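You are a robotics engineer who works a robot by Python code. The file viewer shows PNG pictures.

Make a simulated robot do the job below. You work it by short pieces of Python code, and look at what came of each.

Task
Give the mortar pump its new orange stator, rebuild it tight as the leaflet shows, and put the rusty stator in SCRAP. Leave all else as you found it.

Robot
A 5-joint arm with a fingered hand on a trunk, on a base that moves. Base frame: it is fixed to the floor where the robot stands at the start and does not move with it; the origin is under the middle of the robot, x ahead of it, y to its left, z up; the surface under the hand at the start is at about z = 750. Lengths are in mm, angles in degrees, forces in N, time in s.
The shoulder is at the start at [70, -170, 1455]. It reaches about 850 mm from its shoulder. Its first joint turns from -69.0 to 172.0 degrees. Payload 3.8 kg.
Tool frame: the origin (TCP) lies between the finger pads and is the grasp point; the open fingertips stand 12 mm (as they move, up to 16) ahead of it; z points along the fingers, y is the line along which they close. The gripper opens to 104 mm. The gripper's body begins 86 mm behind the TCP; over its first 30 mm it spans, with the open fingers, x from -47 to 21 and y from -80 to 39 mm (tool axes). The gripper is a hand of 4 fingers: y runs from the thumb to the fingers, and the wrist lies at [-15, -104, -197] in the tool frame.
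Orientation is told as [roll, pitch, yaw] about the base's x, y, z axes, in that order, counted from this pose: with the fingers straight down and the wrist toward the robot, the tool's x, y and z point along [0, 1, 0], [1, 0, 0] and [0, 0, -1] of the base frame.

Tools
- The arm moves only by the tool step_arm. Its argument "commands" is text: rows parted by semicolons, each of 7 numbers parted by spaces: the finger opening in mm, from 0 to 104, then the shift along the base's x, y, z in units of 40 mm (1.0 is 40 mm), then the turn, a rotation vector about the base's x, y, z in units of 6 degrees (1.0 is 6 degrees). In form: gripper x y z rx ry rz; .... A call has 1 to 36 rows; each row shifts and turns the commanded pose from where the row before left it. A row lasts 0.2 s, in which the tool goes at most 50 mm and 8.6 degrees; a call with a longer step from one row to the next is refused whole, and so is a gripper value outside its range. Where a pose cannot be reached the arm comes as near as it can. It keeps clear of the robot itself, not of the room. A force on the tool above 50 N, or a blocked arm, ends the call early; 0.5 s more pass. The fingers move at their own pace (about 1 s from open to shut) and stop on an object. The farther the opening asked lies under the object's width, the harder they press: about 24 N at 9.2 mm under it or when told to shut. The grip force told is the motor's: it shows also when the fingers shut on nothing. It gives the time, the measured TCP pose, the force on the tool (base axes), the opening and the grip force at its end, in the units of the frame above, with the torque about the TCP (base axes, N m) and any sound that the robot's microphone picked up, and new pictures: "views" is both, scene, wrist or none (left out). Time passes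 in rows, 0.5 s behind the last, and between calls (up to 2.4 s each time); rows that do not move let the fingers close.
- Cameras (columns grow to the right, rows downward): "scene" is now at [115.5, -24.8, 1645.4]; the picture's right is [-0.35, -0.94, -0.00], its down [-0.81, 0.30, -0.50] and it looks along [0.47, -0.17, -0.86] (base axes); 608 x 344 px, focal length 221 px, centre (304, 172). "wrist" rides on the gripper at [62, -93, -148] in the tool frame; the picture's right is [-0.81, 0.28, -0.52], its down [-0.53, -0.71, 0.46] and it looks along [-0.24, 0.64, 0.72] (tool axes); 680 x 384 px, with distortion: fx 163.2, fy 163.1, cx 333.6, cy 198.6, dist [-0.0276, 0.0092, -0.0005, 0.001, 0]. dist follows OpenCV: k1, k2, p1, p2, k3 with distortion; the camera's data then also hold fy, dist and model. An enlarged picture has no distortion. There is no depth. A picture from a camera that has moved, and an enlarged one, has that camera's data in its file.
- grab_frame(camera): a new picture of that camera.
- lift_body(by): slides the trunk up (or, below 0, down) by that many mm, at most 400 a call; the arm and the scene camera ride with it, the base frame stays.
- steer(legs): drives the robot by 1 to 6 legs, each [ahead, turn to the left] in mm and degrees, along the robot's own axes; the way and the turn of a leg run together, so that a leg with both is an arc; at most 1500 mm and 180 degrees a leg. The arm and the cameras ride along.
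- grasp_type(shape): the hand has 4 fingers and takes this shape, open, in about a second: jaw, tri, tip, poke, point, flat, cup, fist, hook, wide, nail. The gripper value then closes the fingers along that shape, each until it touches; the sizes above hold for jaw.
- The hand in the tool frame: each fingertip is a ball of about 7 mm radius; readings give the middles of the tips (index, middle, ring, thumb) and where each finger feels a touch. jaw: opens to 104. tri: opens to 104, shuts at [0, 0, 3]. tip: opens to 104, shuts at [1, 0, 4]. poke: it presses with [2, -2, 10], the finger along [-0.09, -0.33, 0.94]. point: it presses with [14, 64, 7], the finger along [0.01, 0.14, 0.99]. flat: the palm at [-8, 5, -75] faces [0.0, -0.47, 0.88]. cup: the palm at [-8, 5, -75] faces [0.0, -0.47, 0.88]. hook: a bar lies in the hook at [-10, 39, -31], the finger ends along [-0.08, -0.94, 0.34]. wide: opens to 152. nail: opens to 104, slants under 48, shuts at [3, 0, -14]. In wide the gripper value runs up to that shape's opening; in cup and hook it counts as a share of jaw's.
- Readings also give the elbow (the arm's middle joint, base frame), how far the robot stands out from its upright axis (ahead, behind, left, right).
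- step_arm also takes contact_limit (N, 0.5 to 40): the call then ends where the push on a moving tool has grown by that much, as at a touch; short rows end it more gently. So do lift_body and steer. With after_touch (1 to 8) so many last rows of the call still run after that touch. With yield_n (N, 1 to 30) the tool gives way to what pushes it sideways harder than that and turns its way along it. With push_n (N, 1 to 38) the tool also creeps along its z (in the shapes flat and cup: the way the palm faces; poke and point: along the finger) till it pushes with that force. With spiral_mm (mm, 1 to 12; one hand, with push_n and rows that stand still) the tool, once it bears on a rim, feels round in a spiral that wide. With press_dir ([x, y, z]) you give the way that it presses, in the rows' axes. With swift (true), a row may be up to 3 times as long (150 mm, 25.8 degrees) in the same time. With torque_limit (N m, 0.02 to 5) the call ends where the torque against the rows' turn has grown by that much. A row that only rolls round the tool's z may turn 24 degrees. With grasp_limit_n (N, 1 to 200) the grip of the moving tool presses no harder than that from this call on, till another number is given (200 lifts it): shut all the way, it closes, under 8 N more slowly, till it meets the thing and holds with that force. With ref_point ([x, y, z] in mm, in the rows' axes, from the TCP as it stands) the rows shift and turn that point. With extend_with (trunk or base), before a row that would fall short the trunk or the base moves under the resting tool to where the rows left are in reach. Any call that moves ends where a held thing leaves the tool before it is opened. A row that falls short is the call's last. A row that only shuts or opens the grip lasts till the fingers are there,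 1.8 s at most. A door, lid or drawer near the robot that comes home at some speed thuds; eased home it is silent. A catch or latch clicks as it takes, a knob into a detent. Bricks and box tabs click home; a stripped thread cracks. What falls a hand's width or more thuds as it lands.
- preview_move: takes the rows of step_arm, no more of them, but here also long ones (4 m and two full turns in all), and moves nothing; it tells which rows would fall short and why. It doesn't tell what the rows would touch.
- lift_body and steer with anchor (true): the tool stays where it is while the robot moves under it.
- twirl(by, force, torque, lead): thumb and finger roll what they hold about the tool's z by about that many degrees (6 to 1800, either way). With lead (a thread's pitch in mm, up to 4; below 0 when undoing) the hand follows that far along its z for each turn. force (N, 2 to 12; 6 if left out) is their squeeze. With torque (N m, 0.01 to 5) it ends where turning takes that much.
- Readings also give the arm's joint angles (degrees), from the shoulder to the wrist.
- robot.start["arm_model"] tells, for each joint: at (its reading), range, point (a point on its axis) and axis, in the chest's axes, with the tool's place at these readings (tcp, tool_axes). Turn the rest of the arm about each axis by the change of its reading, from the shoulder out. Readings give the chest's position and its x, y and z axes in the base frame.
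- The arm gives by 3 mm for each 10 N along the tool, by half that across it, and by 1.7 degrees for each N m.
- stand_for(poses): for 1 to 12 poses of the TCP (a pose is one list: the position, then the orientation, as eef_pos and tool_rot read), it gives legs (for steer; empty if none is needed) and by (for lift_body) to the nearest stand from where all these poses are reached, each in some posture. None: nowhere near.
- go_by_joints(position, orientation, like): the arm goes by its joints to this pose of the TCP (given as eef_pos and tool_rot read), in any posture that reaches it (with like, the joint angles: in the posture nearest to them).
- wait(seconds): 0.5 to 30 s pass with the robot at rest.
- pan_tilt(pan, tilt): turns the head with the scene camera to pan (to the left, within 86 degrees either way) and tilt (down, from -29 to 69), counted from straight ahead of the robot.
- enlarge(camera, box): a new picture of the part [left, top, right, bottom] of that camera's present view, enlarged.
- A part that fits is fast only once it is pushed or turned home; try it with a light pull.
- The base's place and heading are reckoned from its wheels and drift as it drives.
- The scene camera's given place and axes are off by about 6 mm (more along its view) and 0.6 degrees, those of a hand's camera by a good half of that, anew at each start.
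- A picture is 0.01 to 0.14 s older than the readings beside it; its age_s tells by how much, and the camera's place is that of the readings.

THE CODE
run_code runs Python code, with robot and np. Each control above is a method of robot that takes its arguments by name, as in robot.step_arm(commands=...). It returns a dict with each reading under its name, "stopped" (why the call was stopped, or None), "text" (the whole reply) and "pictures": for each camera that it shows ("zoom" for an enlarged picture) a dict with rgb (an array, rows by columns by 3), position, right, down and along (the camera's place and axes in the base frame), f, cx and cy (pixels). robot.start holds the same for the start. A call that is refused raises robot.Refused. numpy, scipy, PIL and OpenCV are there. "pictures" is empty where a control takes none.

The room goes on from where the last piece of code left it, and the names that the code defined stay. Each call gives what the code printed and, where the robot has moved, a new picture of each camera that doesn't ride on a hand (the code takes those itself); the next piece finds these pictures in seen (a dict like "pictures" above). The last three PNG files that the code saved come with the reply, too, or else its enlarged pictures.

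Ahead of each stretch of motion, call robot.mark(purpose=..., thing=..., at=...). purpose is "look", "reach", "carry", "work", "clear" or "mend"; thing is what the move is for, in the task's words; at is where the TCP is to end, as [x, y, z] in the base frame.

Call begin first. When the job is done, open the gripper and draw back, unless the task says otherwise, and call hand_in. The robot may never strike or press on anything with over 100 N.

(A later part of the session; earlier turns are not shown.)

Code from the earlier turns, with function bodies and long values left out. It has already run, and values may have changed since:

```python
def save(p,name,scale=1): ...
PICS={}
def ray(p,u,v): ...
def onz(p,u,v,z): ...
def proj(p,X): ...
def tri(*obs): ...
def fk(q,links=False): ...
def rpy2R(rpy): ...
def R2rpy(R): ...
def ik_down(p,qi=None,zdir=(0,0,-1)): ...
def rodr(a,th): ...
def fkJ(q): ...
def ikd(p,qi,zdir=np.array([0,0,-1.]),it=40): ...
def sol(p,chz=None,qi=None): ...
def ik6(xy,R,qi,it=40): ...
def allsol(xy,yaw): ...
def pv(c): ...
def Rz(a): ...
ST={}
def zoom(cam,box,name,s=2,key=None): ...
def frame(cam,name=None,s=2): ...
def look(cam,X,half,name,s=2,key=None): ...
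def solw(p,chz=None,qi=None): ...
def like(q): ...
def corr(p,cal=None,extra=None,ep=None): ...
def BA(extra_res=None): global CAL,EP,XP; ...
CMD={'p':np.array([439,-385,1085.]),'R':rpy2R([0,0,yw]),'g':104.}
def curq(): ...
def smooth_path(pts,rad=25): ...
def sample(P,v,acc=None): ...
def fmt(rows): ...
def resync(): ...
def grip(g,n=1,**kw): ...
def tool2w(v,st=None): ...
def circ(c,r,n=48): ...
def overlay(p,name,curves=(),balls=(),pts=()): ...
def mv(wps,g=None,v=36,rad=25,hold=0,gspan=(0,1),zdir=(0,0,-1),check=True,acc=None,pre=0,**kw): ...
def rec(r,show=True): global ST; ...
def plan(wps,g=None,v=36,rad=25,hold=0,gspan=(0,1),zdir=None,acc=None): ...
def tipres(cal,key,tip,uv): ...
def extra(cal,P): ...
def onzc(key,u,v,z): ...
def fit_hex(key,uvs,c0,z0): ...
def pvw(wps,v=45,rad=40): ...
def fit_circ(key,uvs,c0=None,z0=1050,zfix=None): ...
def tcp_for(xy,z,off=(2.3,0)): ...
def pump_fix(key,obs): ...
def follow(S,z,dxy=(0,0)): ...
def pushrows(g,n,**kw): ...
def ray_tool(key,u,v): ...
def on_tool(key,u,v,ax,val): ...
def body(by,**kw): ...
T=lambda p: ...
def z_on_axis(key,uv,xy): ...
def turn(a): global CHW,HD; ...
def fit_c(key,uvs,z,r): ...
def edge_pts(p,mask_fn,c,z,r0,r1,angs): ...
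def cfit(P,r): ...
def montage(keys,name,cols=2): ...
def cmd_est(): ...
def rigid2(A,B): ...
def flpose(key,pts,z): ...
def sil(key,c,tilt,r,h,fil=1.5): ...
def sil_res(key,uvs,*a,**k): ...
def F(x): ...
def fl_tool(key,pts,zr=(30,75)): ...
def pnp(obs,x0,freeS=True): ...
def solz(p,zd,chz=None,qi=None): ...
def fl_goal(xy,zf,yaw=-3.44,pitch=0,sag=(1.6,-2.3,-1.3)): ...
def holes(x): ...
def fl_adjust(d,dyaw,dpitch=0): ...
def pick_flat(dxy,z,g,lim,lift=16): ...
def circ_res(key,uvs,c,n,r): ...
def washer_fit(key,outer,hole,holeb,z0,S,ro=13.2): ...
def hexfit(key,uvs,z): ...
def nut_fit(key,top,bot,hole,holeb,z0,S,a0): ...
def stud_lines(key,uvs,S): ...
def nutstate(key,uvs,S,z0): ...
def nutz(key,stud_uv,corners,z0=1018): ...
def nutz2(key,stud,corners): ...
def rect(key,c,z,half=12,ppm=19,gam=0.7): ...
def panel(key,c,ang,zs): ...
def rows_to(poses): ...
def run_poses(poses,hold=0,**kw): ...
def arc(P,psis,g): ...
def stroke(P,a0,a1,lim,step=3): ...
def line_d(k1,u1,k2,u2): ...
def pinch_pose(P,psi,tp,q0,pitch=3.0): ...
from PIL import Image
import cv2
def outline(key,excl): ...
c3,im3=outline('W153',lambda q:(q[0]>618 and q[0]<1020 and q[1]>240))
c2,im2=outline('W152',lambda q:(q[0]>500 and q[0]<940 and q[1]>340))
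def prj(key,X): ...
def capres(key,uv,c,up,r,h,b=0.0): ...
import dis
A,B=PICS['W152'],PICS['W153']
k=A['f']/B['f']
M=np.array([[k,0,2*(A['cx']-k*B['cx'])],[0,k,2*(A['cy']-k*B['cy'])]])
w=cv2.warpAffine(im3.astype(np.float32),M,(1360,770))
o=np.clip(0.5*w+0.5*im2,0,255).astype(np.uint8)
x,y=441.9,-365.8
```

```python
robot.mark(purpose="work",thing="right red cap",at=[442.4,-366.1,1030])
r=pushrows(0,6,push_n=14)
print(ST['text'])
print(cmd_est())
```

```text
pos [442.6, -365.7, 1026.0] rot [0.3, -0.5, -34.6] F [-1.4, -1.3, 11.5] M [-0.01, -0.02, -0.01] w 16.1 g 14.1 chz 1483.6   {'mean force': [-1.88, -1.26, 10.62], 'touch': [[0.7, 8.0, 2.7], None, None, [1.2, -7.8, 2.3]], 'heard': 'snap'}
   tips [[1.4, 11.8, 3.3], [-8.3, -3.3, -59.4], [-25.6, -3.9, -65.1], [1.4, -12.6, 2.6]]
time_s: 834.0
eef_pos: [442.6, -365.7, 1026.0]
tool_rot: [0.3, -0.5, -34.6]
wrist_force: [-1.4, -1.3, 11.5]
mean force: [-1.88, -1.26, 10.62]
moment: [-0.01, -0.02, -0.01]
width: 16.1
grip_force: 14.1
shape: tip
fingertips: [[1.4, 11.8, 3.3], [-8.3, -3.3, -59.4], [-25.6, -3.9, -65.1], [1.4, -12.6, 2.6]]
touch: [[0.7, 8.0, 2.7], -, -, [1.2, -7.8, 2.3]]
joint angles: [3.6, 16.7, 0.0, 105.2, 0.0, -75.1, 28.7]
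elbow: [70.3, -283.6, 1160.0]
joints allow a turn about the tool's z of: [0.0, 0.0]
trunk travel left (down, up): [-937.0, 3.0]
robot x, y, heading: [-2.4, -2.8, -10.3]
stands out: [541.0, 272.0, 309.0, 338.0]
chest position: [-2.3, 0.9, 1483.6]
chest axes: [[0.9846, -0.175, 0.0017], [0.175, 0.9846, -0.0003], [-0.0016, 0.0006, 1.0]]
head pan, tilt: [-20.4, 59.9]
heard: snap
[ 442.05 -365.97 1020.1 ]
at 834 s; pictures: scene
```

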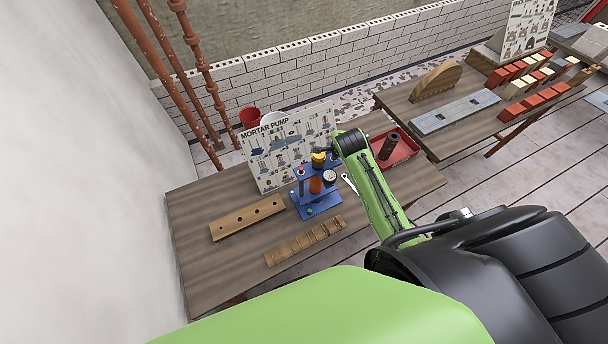

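```python
CMD['p'][2]=cmd_est()[2]
p=CMD['p'].copy()
robot.mark(purpose="work",thing="right red cap",at=[p[0],p[1],1027.5])
r=mv([p+[0,0,8.9]],v=3,acc=3,hold=3)
print(ST['text'])
look('wrist',[442.1,-365,1026],34,'a.png',2,'W155')
```

```text
pos [440.8, -365.6, 1028.7] rot [0.0, 0.1, -34.8] F [0.6, -1.7, 0.1] M [-0.05, -0.03, 0.01] w 15.2 g 13.6 chz 1484.4   {'mean force': [-0.16, -0.73, -0.08], 'touch': [[1.2, 7.5, 2.7], None, None, [2.1, -7.7, 2.2]]}
   rows 6 err [-1.1  0.2 -0.3] [-0.    0.1  -0.24]
time_s: 835.3
eef_pos: [440.8, -365.6, 1028.7]
tool_rot: [0.0, 0.1, -34.8]
wrist_force: [0.6, -1.7, 0.1]
mean force: [-0.16, -0.73, -0.08]
moment: [-0.05, -0.03, 0.01]
width: 15.2
grip_force: 13.6
shape: tip
fingertips: [[1.4, 11.8, 3.3], [-8.3, -3.3, -59.4], [-25.6, -3.9, -65.1], [2.6, -12.3, 2.0]]
touch: [[1.2, 7.5, 2.7], -, -, [2.1, -7.7, 2.2]]
joint angles: [3.8, 16.7, 0.0, 105.8, 0.0, -76.3, 28.6]
elbow: [71.6, -287.9, 1164.9]
joints allow a turn about the tool's z of: [0.0, 0.0]
trunk travel left (down, up): [-936.0, 4.0]
robot x, y, heading: [-2.4, -2.8, -10.3]
stands out: [542.0, 272.0, 309.0, 338.0]
chest position: [-1.5, 0.8, 1484.4]
chest axes: [[0.9846, -0.175, 0.0], [0.175, 0.9846, 0.0003], [0.0, -0.0003, 1.0]]
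head pan, tilt: [-20.4, 59.9]
at 835 s; pictures: scene, a.png
```

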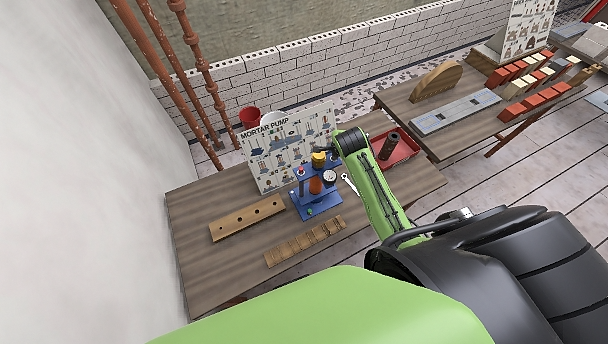

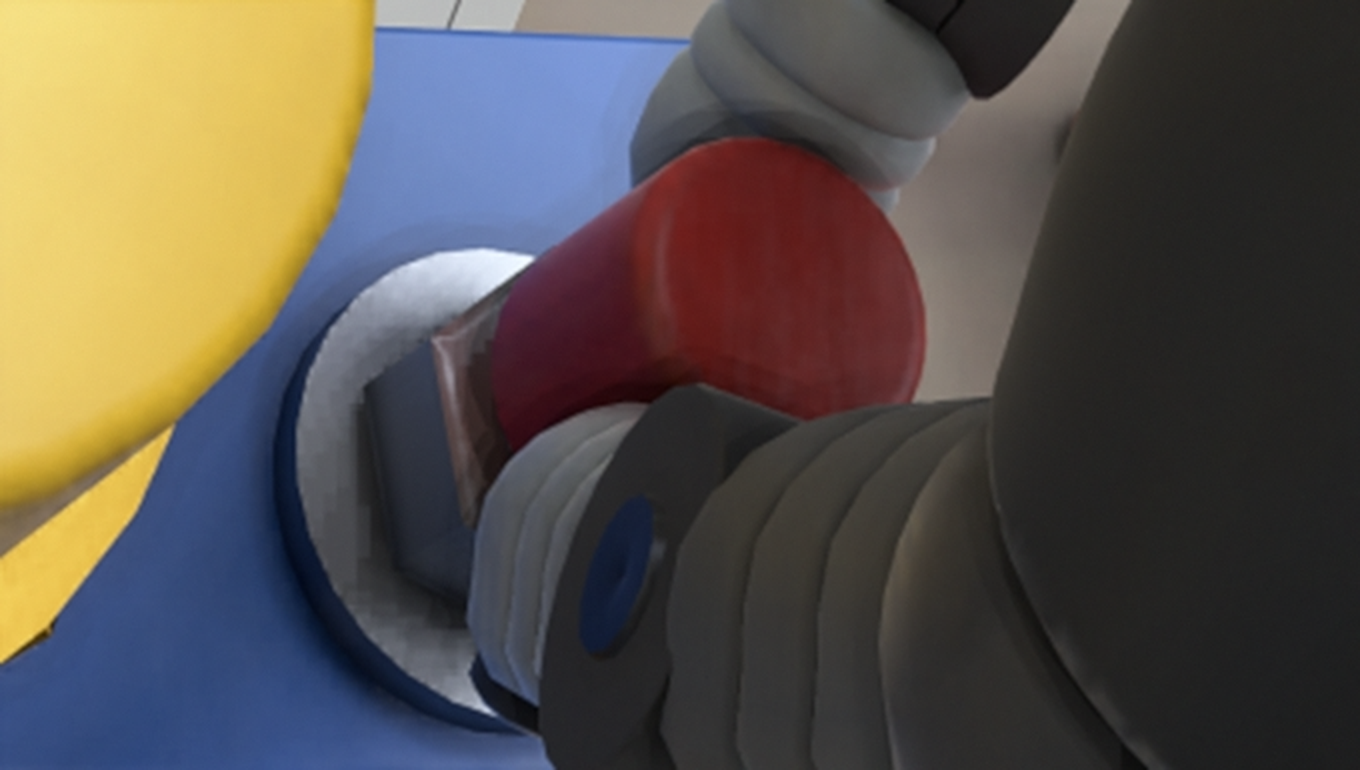

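```python
p=CMD['p'].copy()
r=mv([p+[0,0,1.5]],v=3,acc=3,hold=3)
print(ST['text'])
look('wrist',[442.1,-365,1026],34,'a.png',2,'W156')
for key in ['W154','W155','W156']:
    c,im=outline(key,lambda q:False)
```

```text
pos [442.0, -366.2, 1028.6] rot [0.0, 0.1, -34.8] F [-0.9, 0.5, -3.3] M [0.0, -0.02, 0.01] w 15.1 g 14.1 chz 1484.4   {'mean force': [0.23, 0.4, -3.23], 'touch': [[1.9, 7.9, 3.2], None, None, [2.0, -7.5, 1.7]]}
   rows 4 err [ 0.1 -0.4 -1.9] [-0.    0.1  -0.16]
time_s: 836.2
eef_pos: [442.0, -366.2, 1028.6]
tool_rot: [0.0, 0.1, -34.8]
wrist_force: [-0.9, 0.5, -3.3]
mean force: [0.23, 0.4, -3.23]
moment: [0.0, -0.02, 0.01]
width: 15.1
grip_force: 14.1
shape: tip
fingertips: [[1.4, 11.8, 3.3], [-8.3, -3.3, -59.4], [-25.6, -3.9, -65.1], [2.6, -12.3, 2.0]]
touch: [[1.9, 7.9, 3.2], -, -, [2.0, -7.5, 1.7]]
joint angles: [3.8, 16.8, 0.0, 106.0, 0.0, -76.5, 28.7]
elbow: [71.2, -286.1, 1164.1]
joints allow a turn about the tool's z of: [0.0, 0.0]
trunk travel left (down, up): [-936.0, 4.0]
robot x, y, heading: [-2.4, -2.8, -10.3]
stands out: [542.0, 272.0, 309.0, 338.0]
chest position: [-1.1, 0.8, 1484.4]
chest axes: [[0.9846, -0.175, -0.0003], [0.175, 0.9846, 0.0003], [0.0003, -0.0004, 1.0]]
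head pan, tilt: [-20.4, 59.9]
W154 (385, 680, 3) {'position': array([ 400.3, -263.5, 1178.7]), 'right': array([-0.24, -0.82,  0.52]), 'down': array([-0.89, -0.03, -0.46]), 'along': array([ 0.39, -0.57, -0.72]), 'f': 1835.2, 'cx': 392.3, 'cy': -162.3, 'age_s': 0.033, 's': 2, 'cam': 'wrist', 'tcp': array([ 442.4, -366.1, 1030.8]), 'rot': array([  0.2,  -0.2, -34.7])}
W155 (385, 680, 3) {'position': array([ 400.2, -262.2, 1176.3]), 'right': array([-0.24, -0.82,  0.52]), 'down': array([-0.89, -0.03, -0.45]), 'along': array([ 0.39, -0.57, -0.73]), 'f': 1840.0, 'cx': 369.7, 'cy': -151.7, 'age_s': 0.032, 's': 2, 'cam': 'wrist', 'tcp': array([ 440.8, -365.6, 1028.7]), 'rot': array([  0. ,   0.1, -34.8])}
W156 (385, 680, 3) {'position': array([ 400.4, -262.5, 1176.8]), 'right': array([-0.24, -0.82,  0.52]), 'down': array([-0.89, -0.03, -0.45]), 'along': array([ 0.39, -0.57, -0.73]), 'f': 1813.3, 'cx': 375.3, 'cy': -147.2, 'age_s': 0.028, 's': 2, 'cam': 'wrist', 'tcp': array([ 442. , -366.2, 1028.6]), 'rot': array([  0. ,   0.1, -34.8])}
at 836 s; pictures: scene, a.png
```

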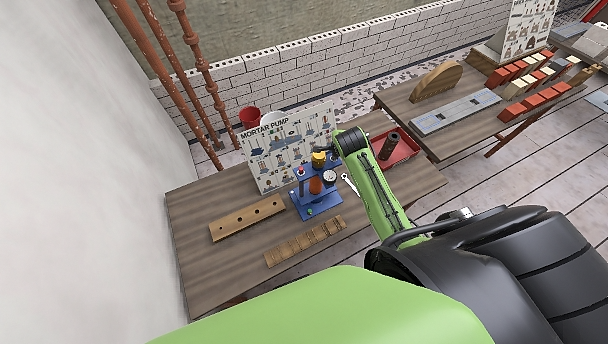

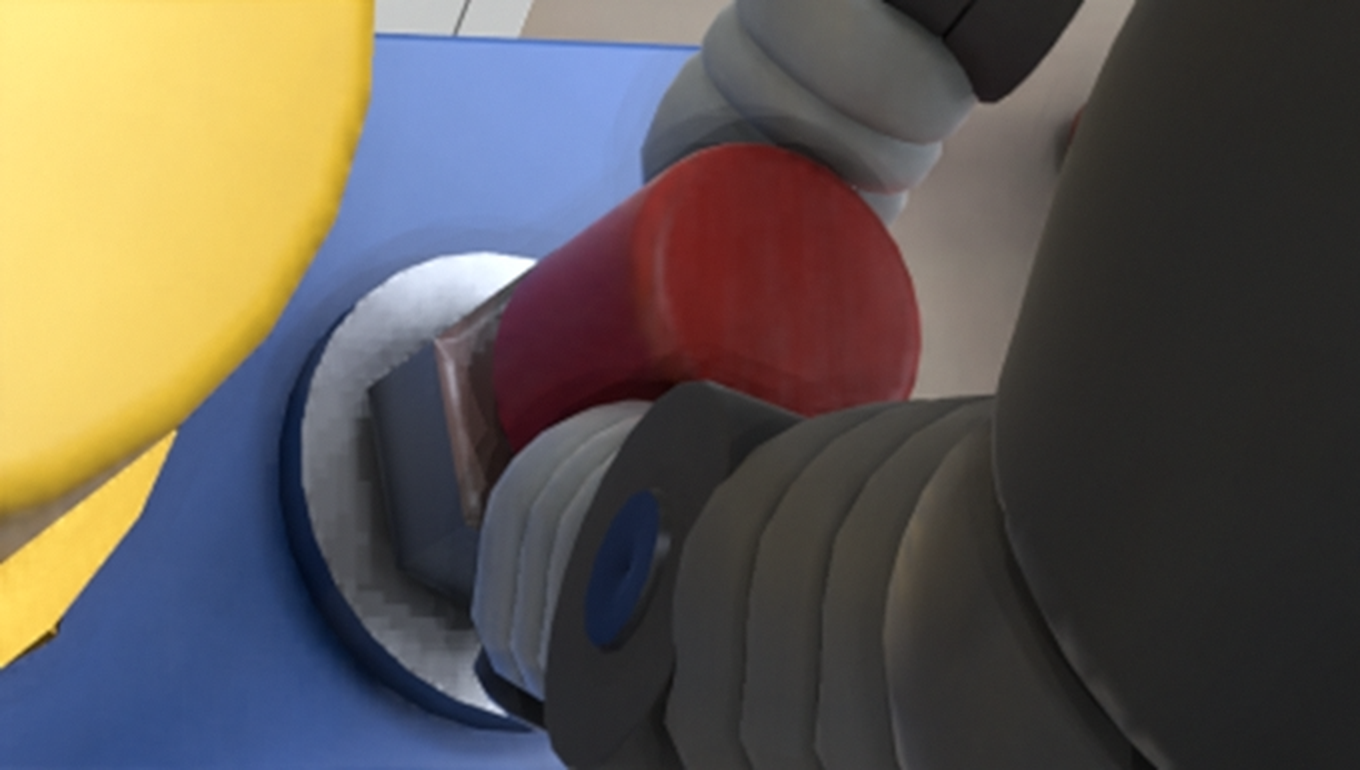

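```python
p=CMD['p'].copy()
robot.mark(purpose="clear",thing="right red cap",at=[320,-410,1085])
grip(32,1)
print(ST['stopped'],ST['width'],ST['wrist_force'])
if ST['width']>28:
    r=mv([[p[0],p[1],1075],[400,-398,1085],[320,-410,1085]],g=32,v=25,rad=15,acc=8)
    print(ST['text'])
    look('scene',[446,-300,1020],110,'a.png',2,'S157')
    look('wrist',[446,-300,1000],130,'b.png',2,'W157')
```

```text
pos [440.8, -366.1, 1030.6] rot [-0.1, 0.2, -34.9] F [0.0, -0.1, -1.0] M [-0.03, -0.04, -0.02] w 34.5 g 0.1 chz 1484.4   {'mean force': [-0.17, 0.3, -1.05]}
   tips [[-0.3, 23.3, 3.2], [-8.4, -4.0, -48.1], [-24.9, -7.7, -55.8], [0.0, -24.0, 2.9]]
None 34.5 [0.0, -0.1, -1.0]
pos [319.5, -409.4, 1084.9] rot [0.3, -0.1, -62.9] F [0.7, 0.0, 0.7] M [0.02, -0.01, 0.07] w 34.9 g 0.0 chz 1484.4   
   rows 10 err [-0.5  0.6 -0.1] [ 0.3  -0.1  -0.37]
time_s: 840.2
eef_pos: [319.5, -409.4, 1084.9]
tool_rot: [0.3, -0.1, -62.9]
wrist_force: [0.7, 0.0, 0.7]
moment: [0.02, -0.01, 0.07]
width: 34.9
grip_force: 0.0
shape: tip
fingertips: [[-0.1, 23.4, 4.3], [-8.9, -4.1, -47.1], [-25.2, -7.1, -54.5], [0.0, -24.0, 2.9]]
joint angles: [-9.8, 33.4, 0.0, 127.8, 0.0, -98.1, 64.7]
elbow: [-10.9, -359.0, 1198.4]
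joints allow a turn about the tool's z of: [0.0, 0.0]
trunk travel left (down, up): [-936.0, 4.0]
robot x, y, heading: [-2.4, -2.8, -10.3]
stands out: [427.0, 272.0, 309.0, 431.0]
chest position: [-1.6, 1.0, 1484.4]
chest axes: [[0.9846, -0.1751, 0.0], [0.1751, 0.9846, 0.0002], [-0.0001, -0.0002, 1.0]]
head pan, tilt: [-20.4, 59.9]
at 840 s; pictures: scene, a.png, b.png
```

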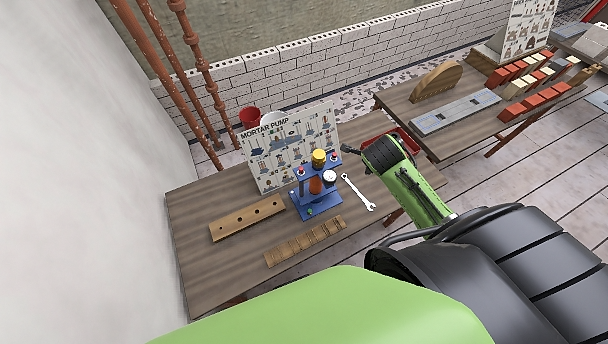

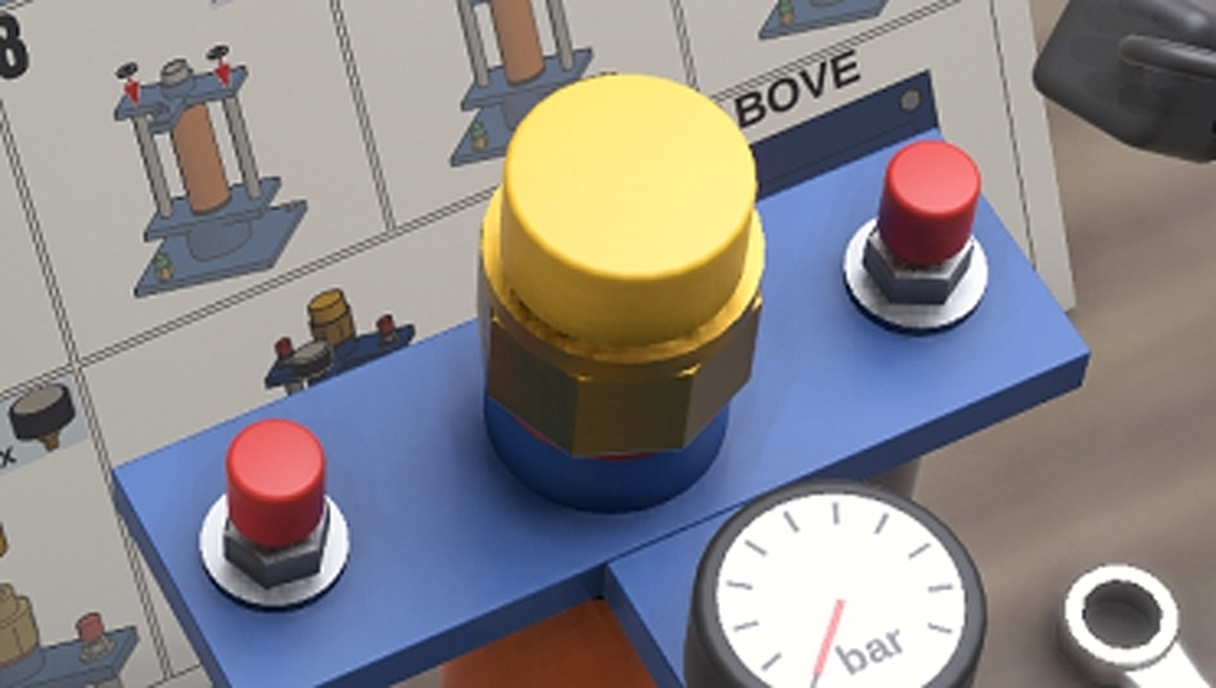

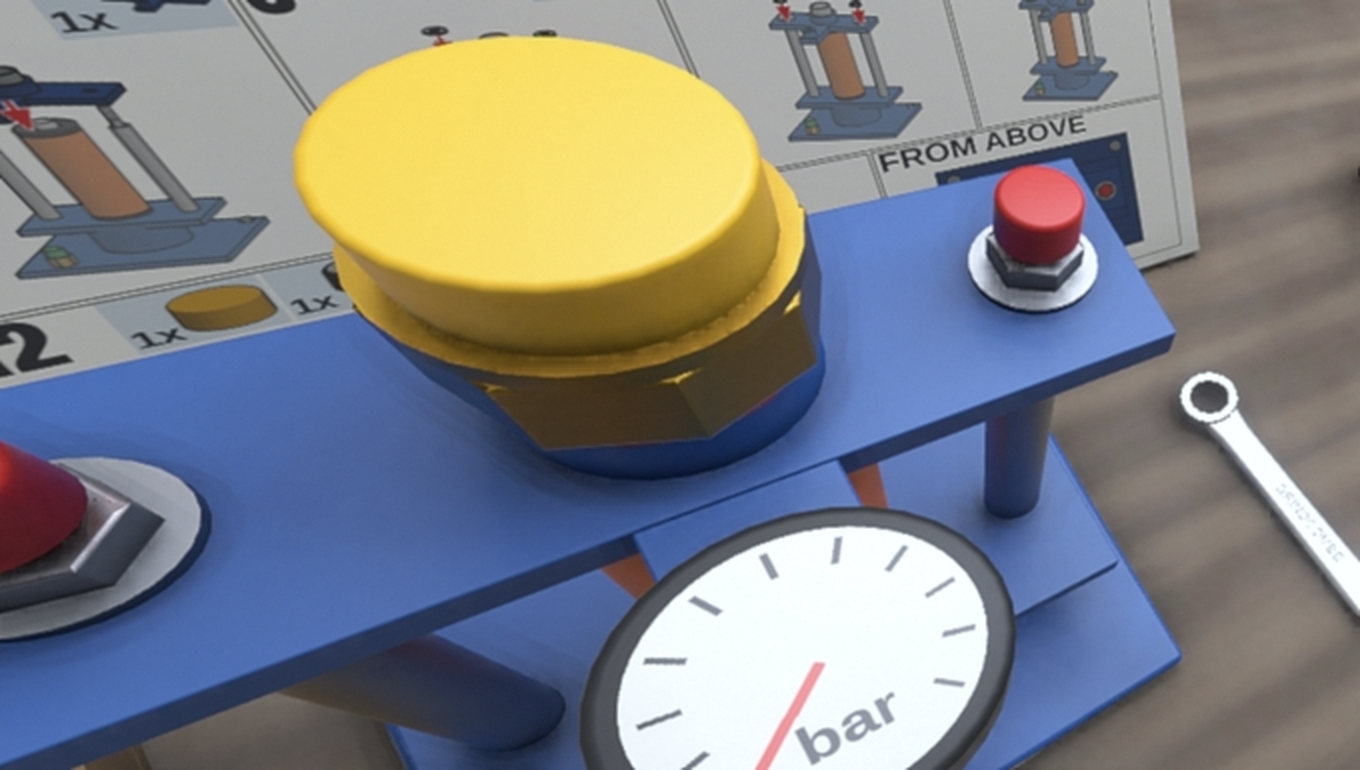

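```python
look('scene',[440,-300,880],260,'a.png',2,'S158')
r=robot.grab_frame(camera='wrist')
Image.fromarray(r['pictures']['wrist']['rgb']).resize((1360,768),Image.LANCZOS).save('b.png')
s0=robot.start['pictures']['scene']['rgb']; s1=robot.grab_frame(camera='scene')['pictures']['scene']['rgb']
Image.fromarray(np.concatenate([s0,s1],0)).resize((1216,1376),Image.LANCZOS).save('c.png')
```

```text
at 840 s; pictures: a.png, b.png, c.png
```

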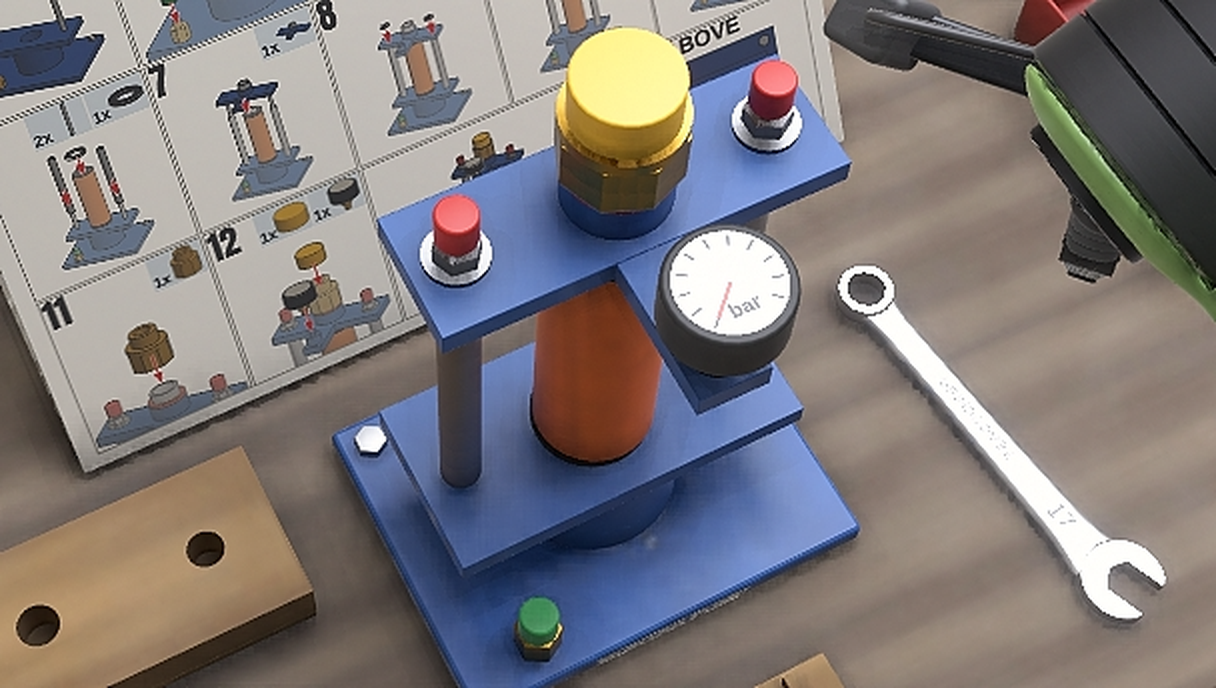

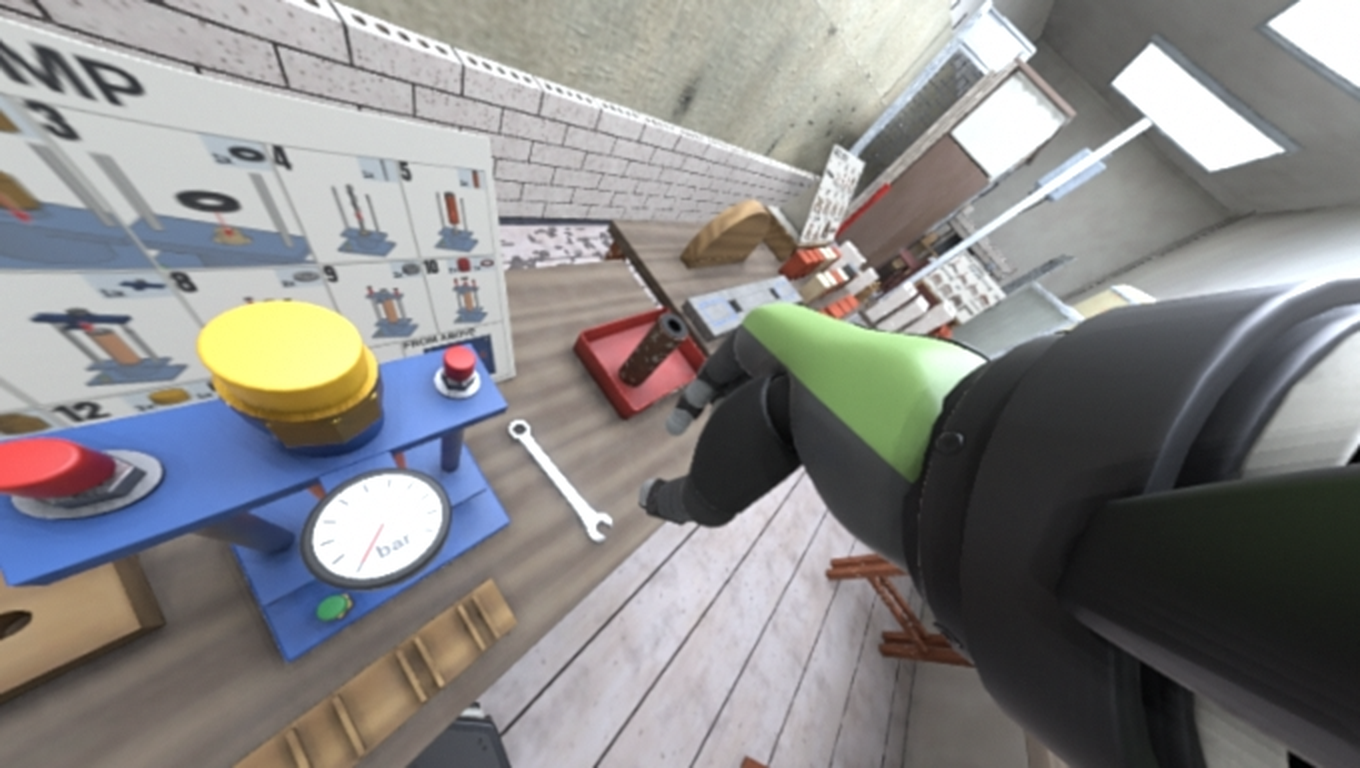

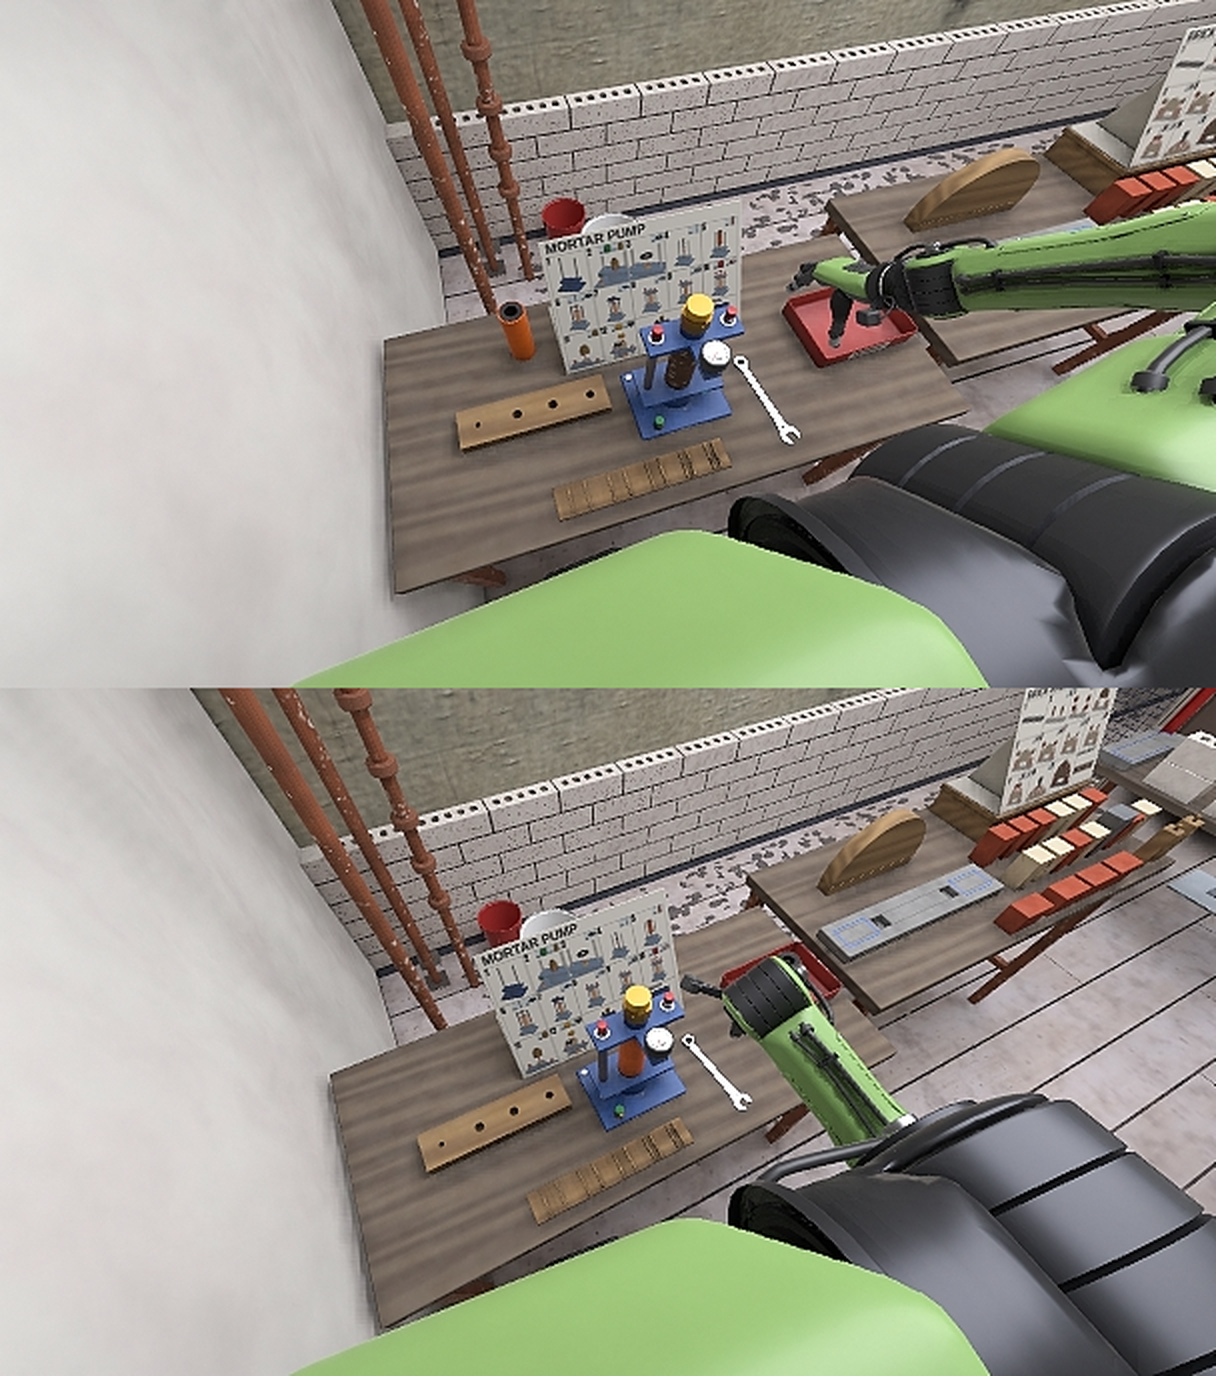

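Request:
hand_in()

```text
Handed in.
```

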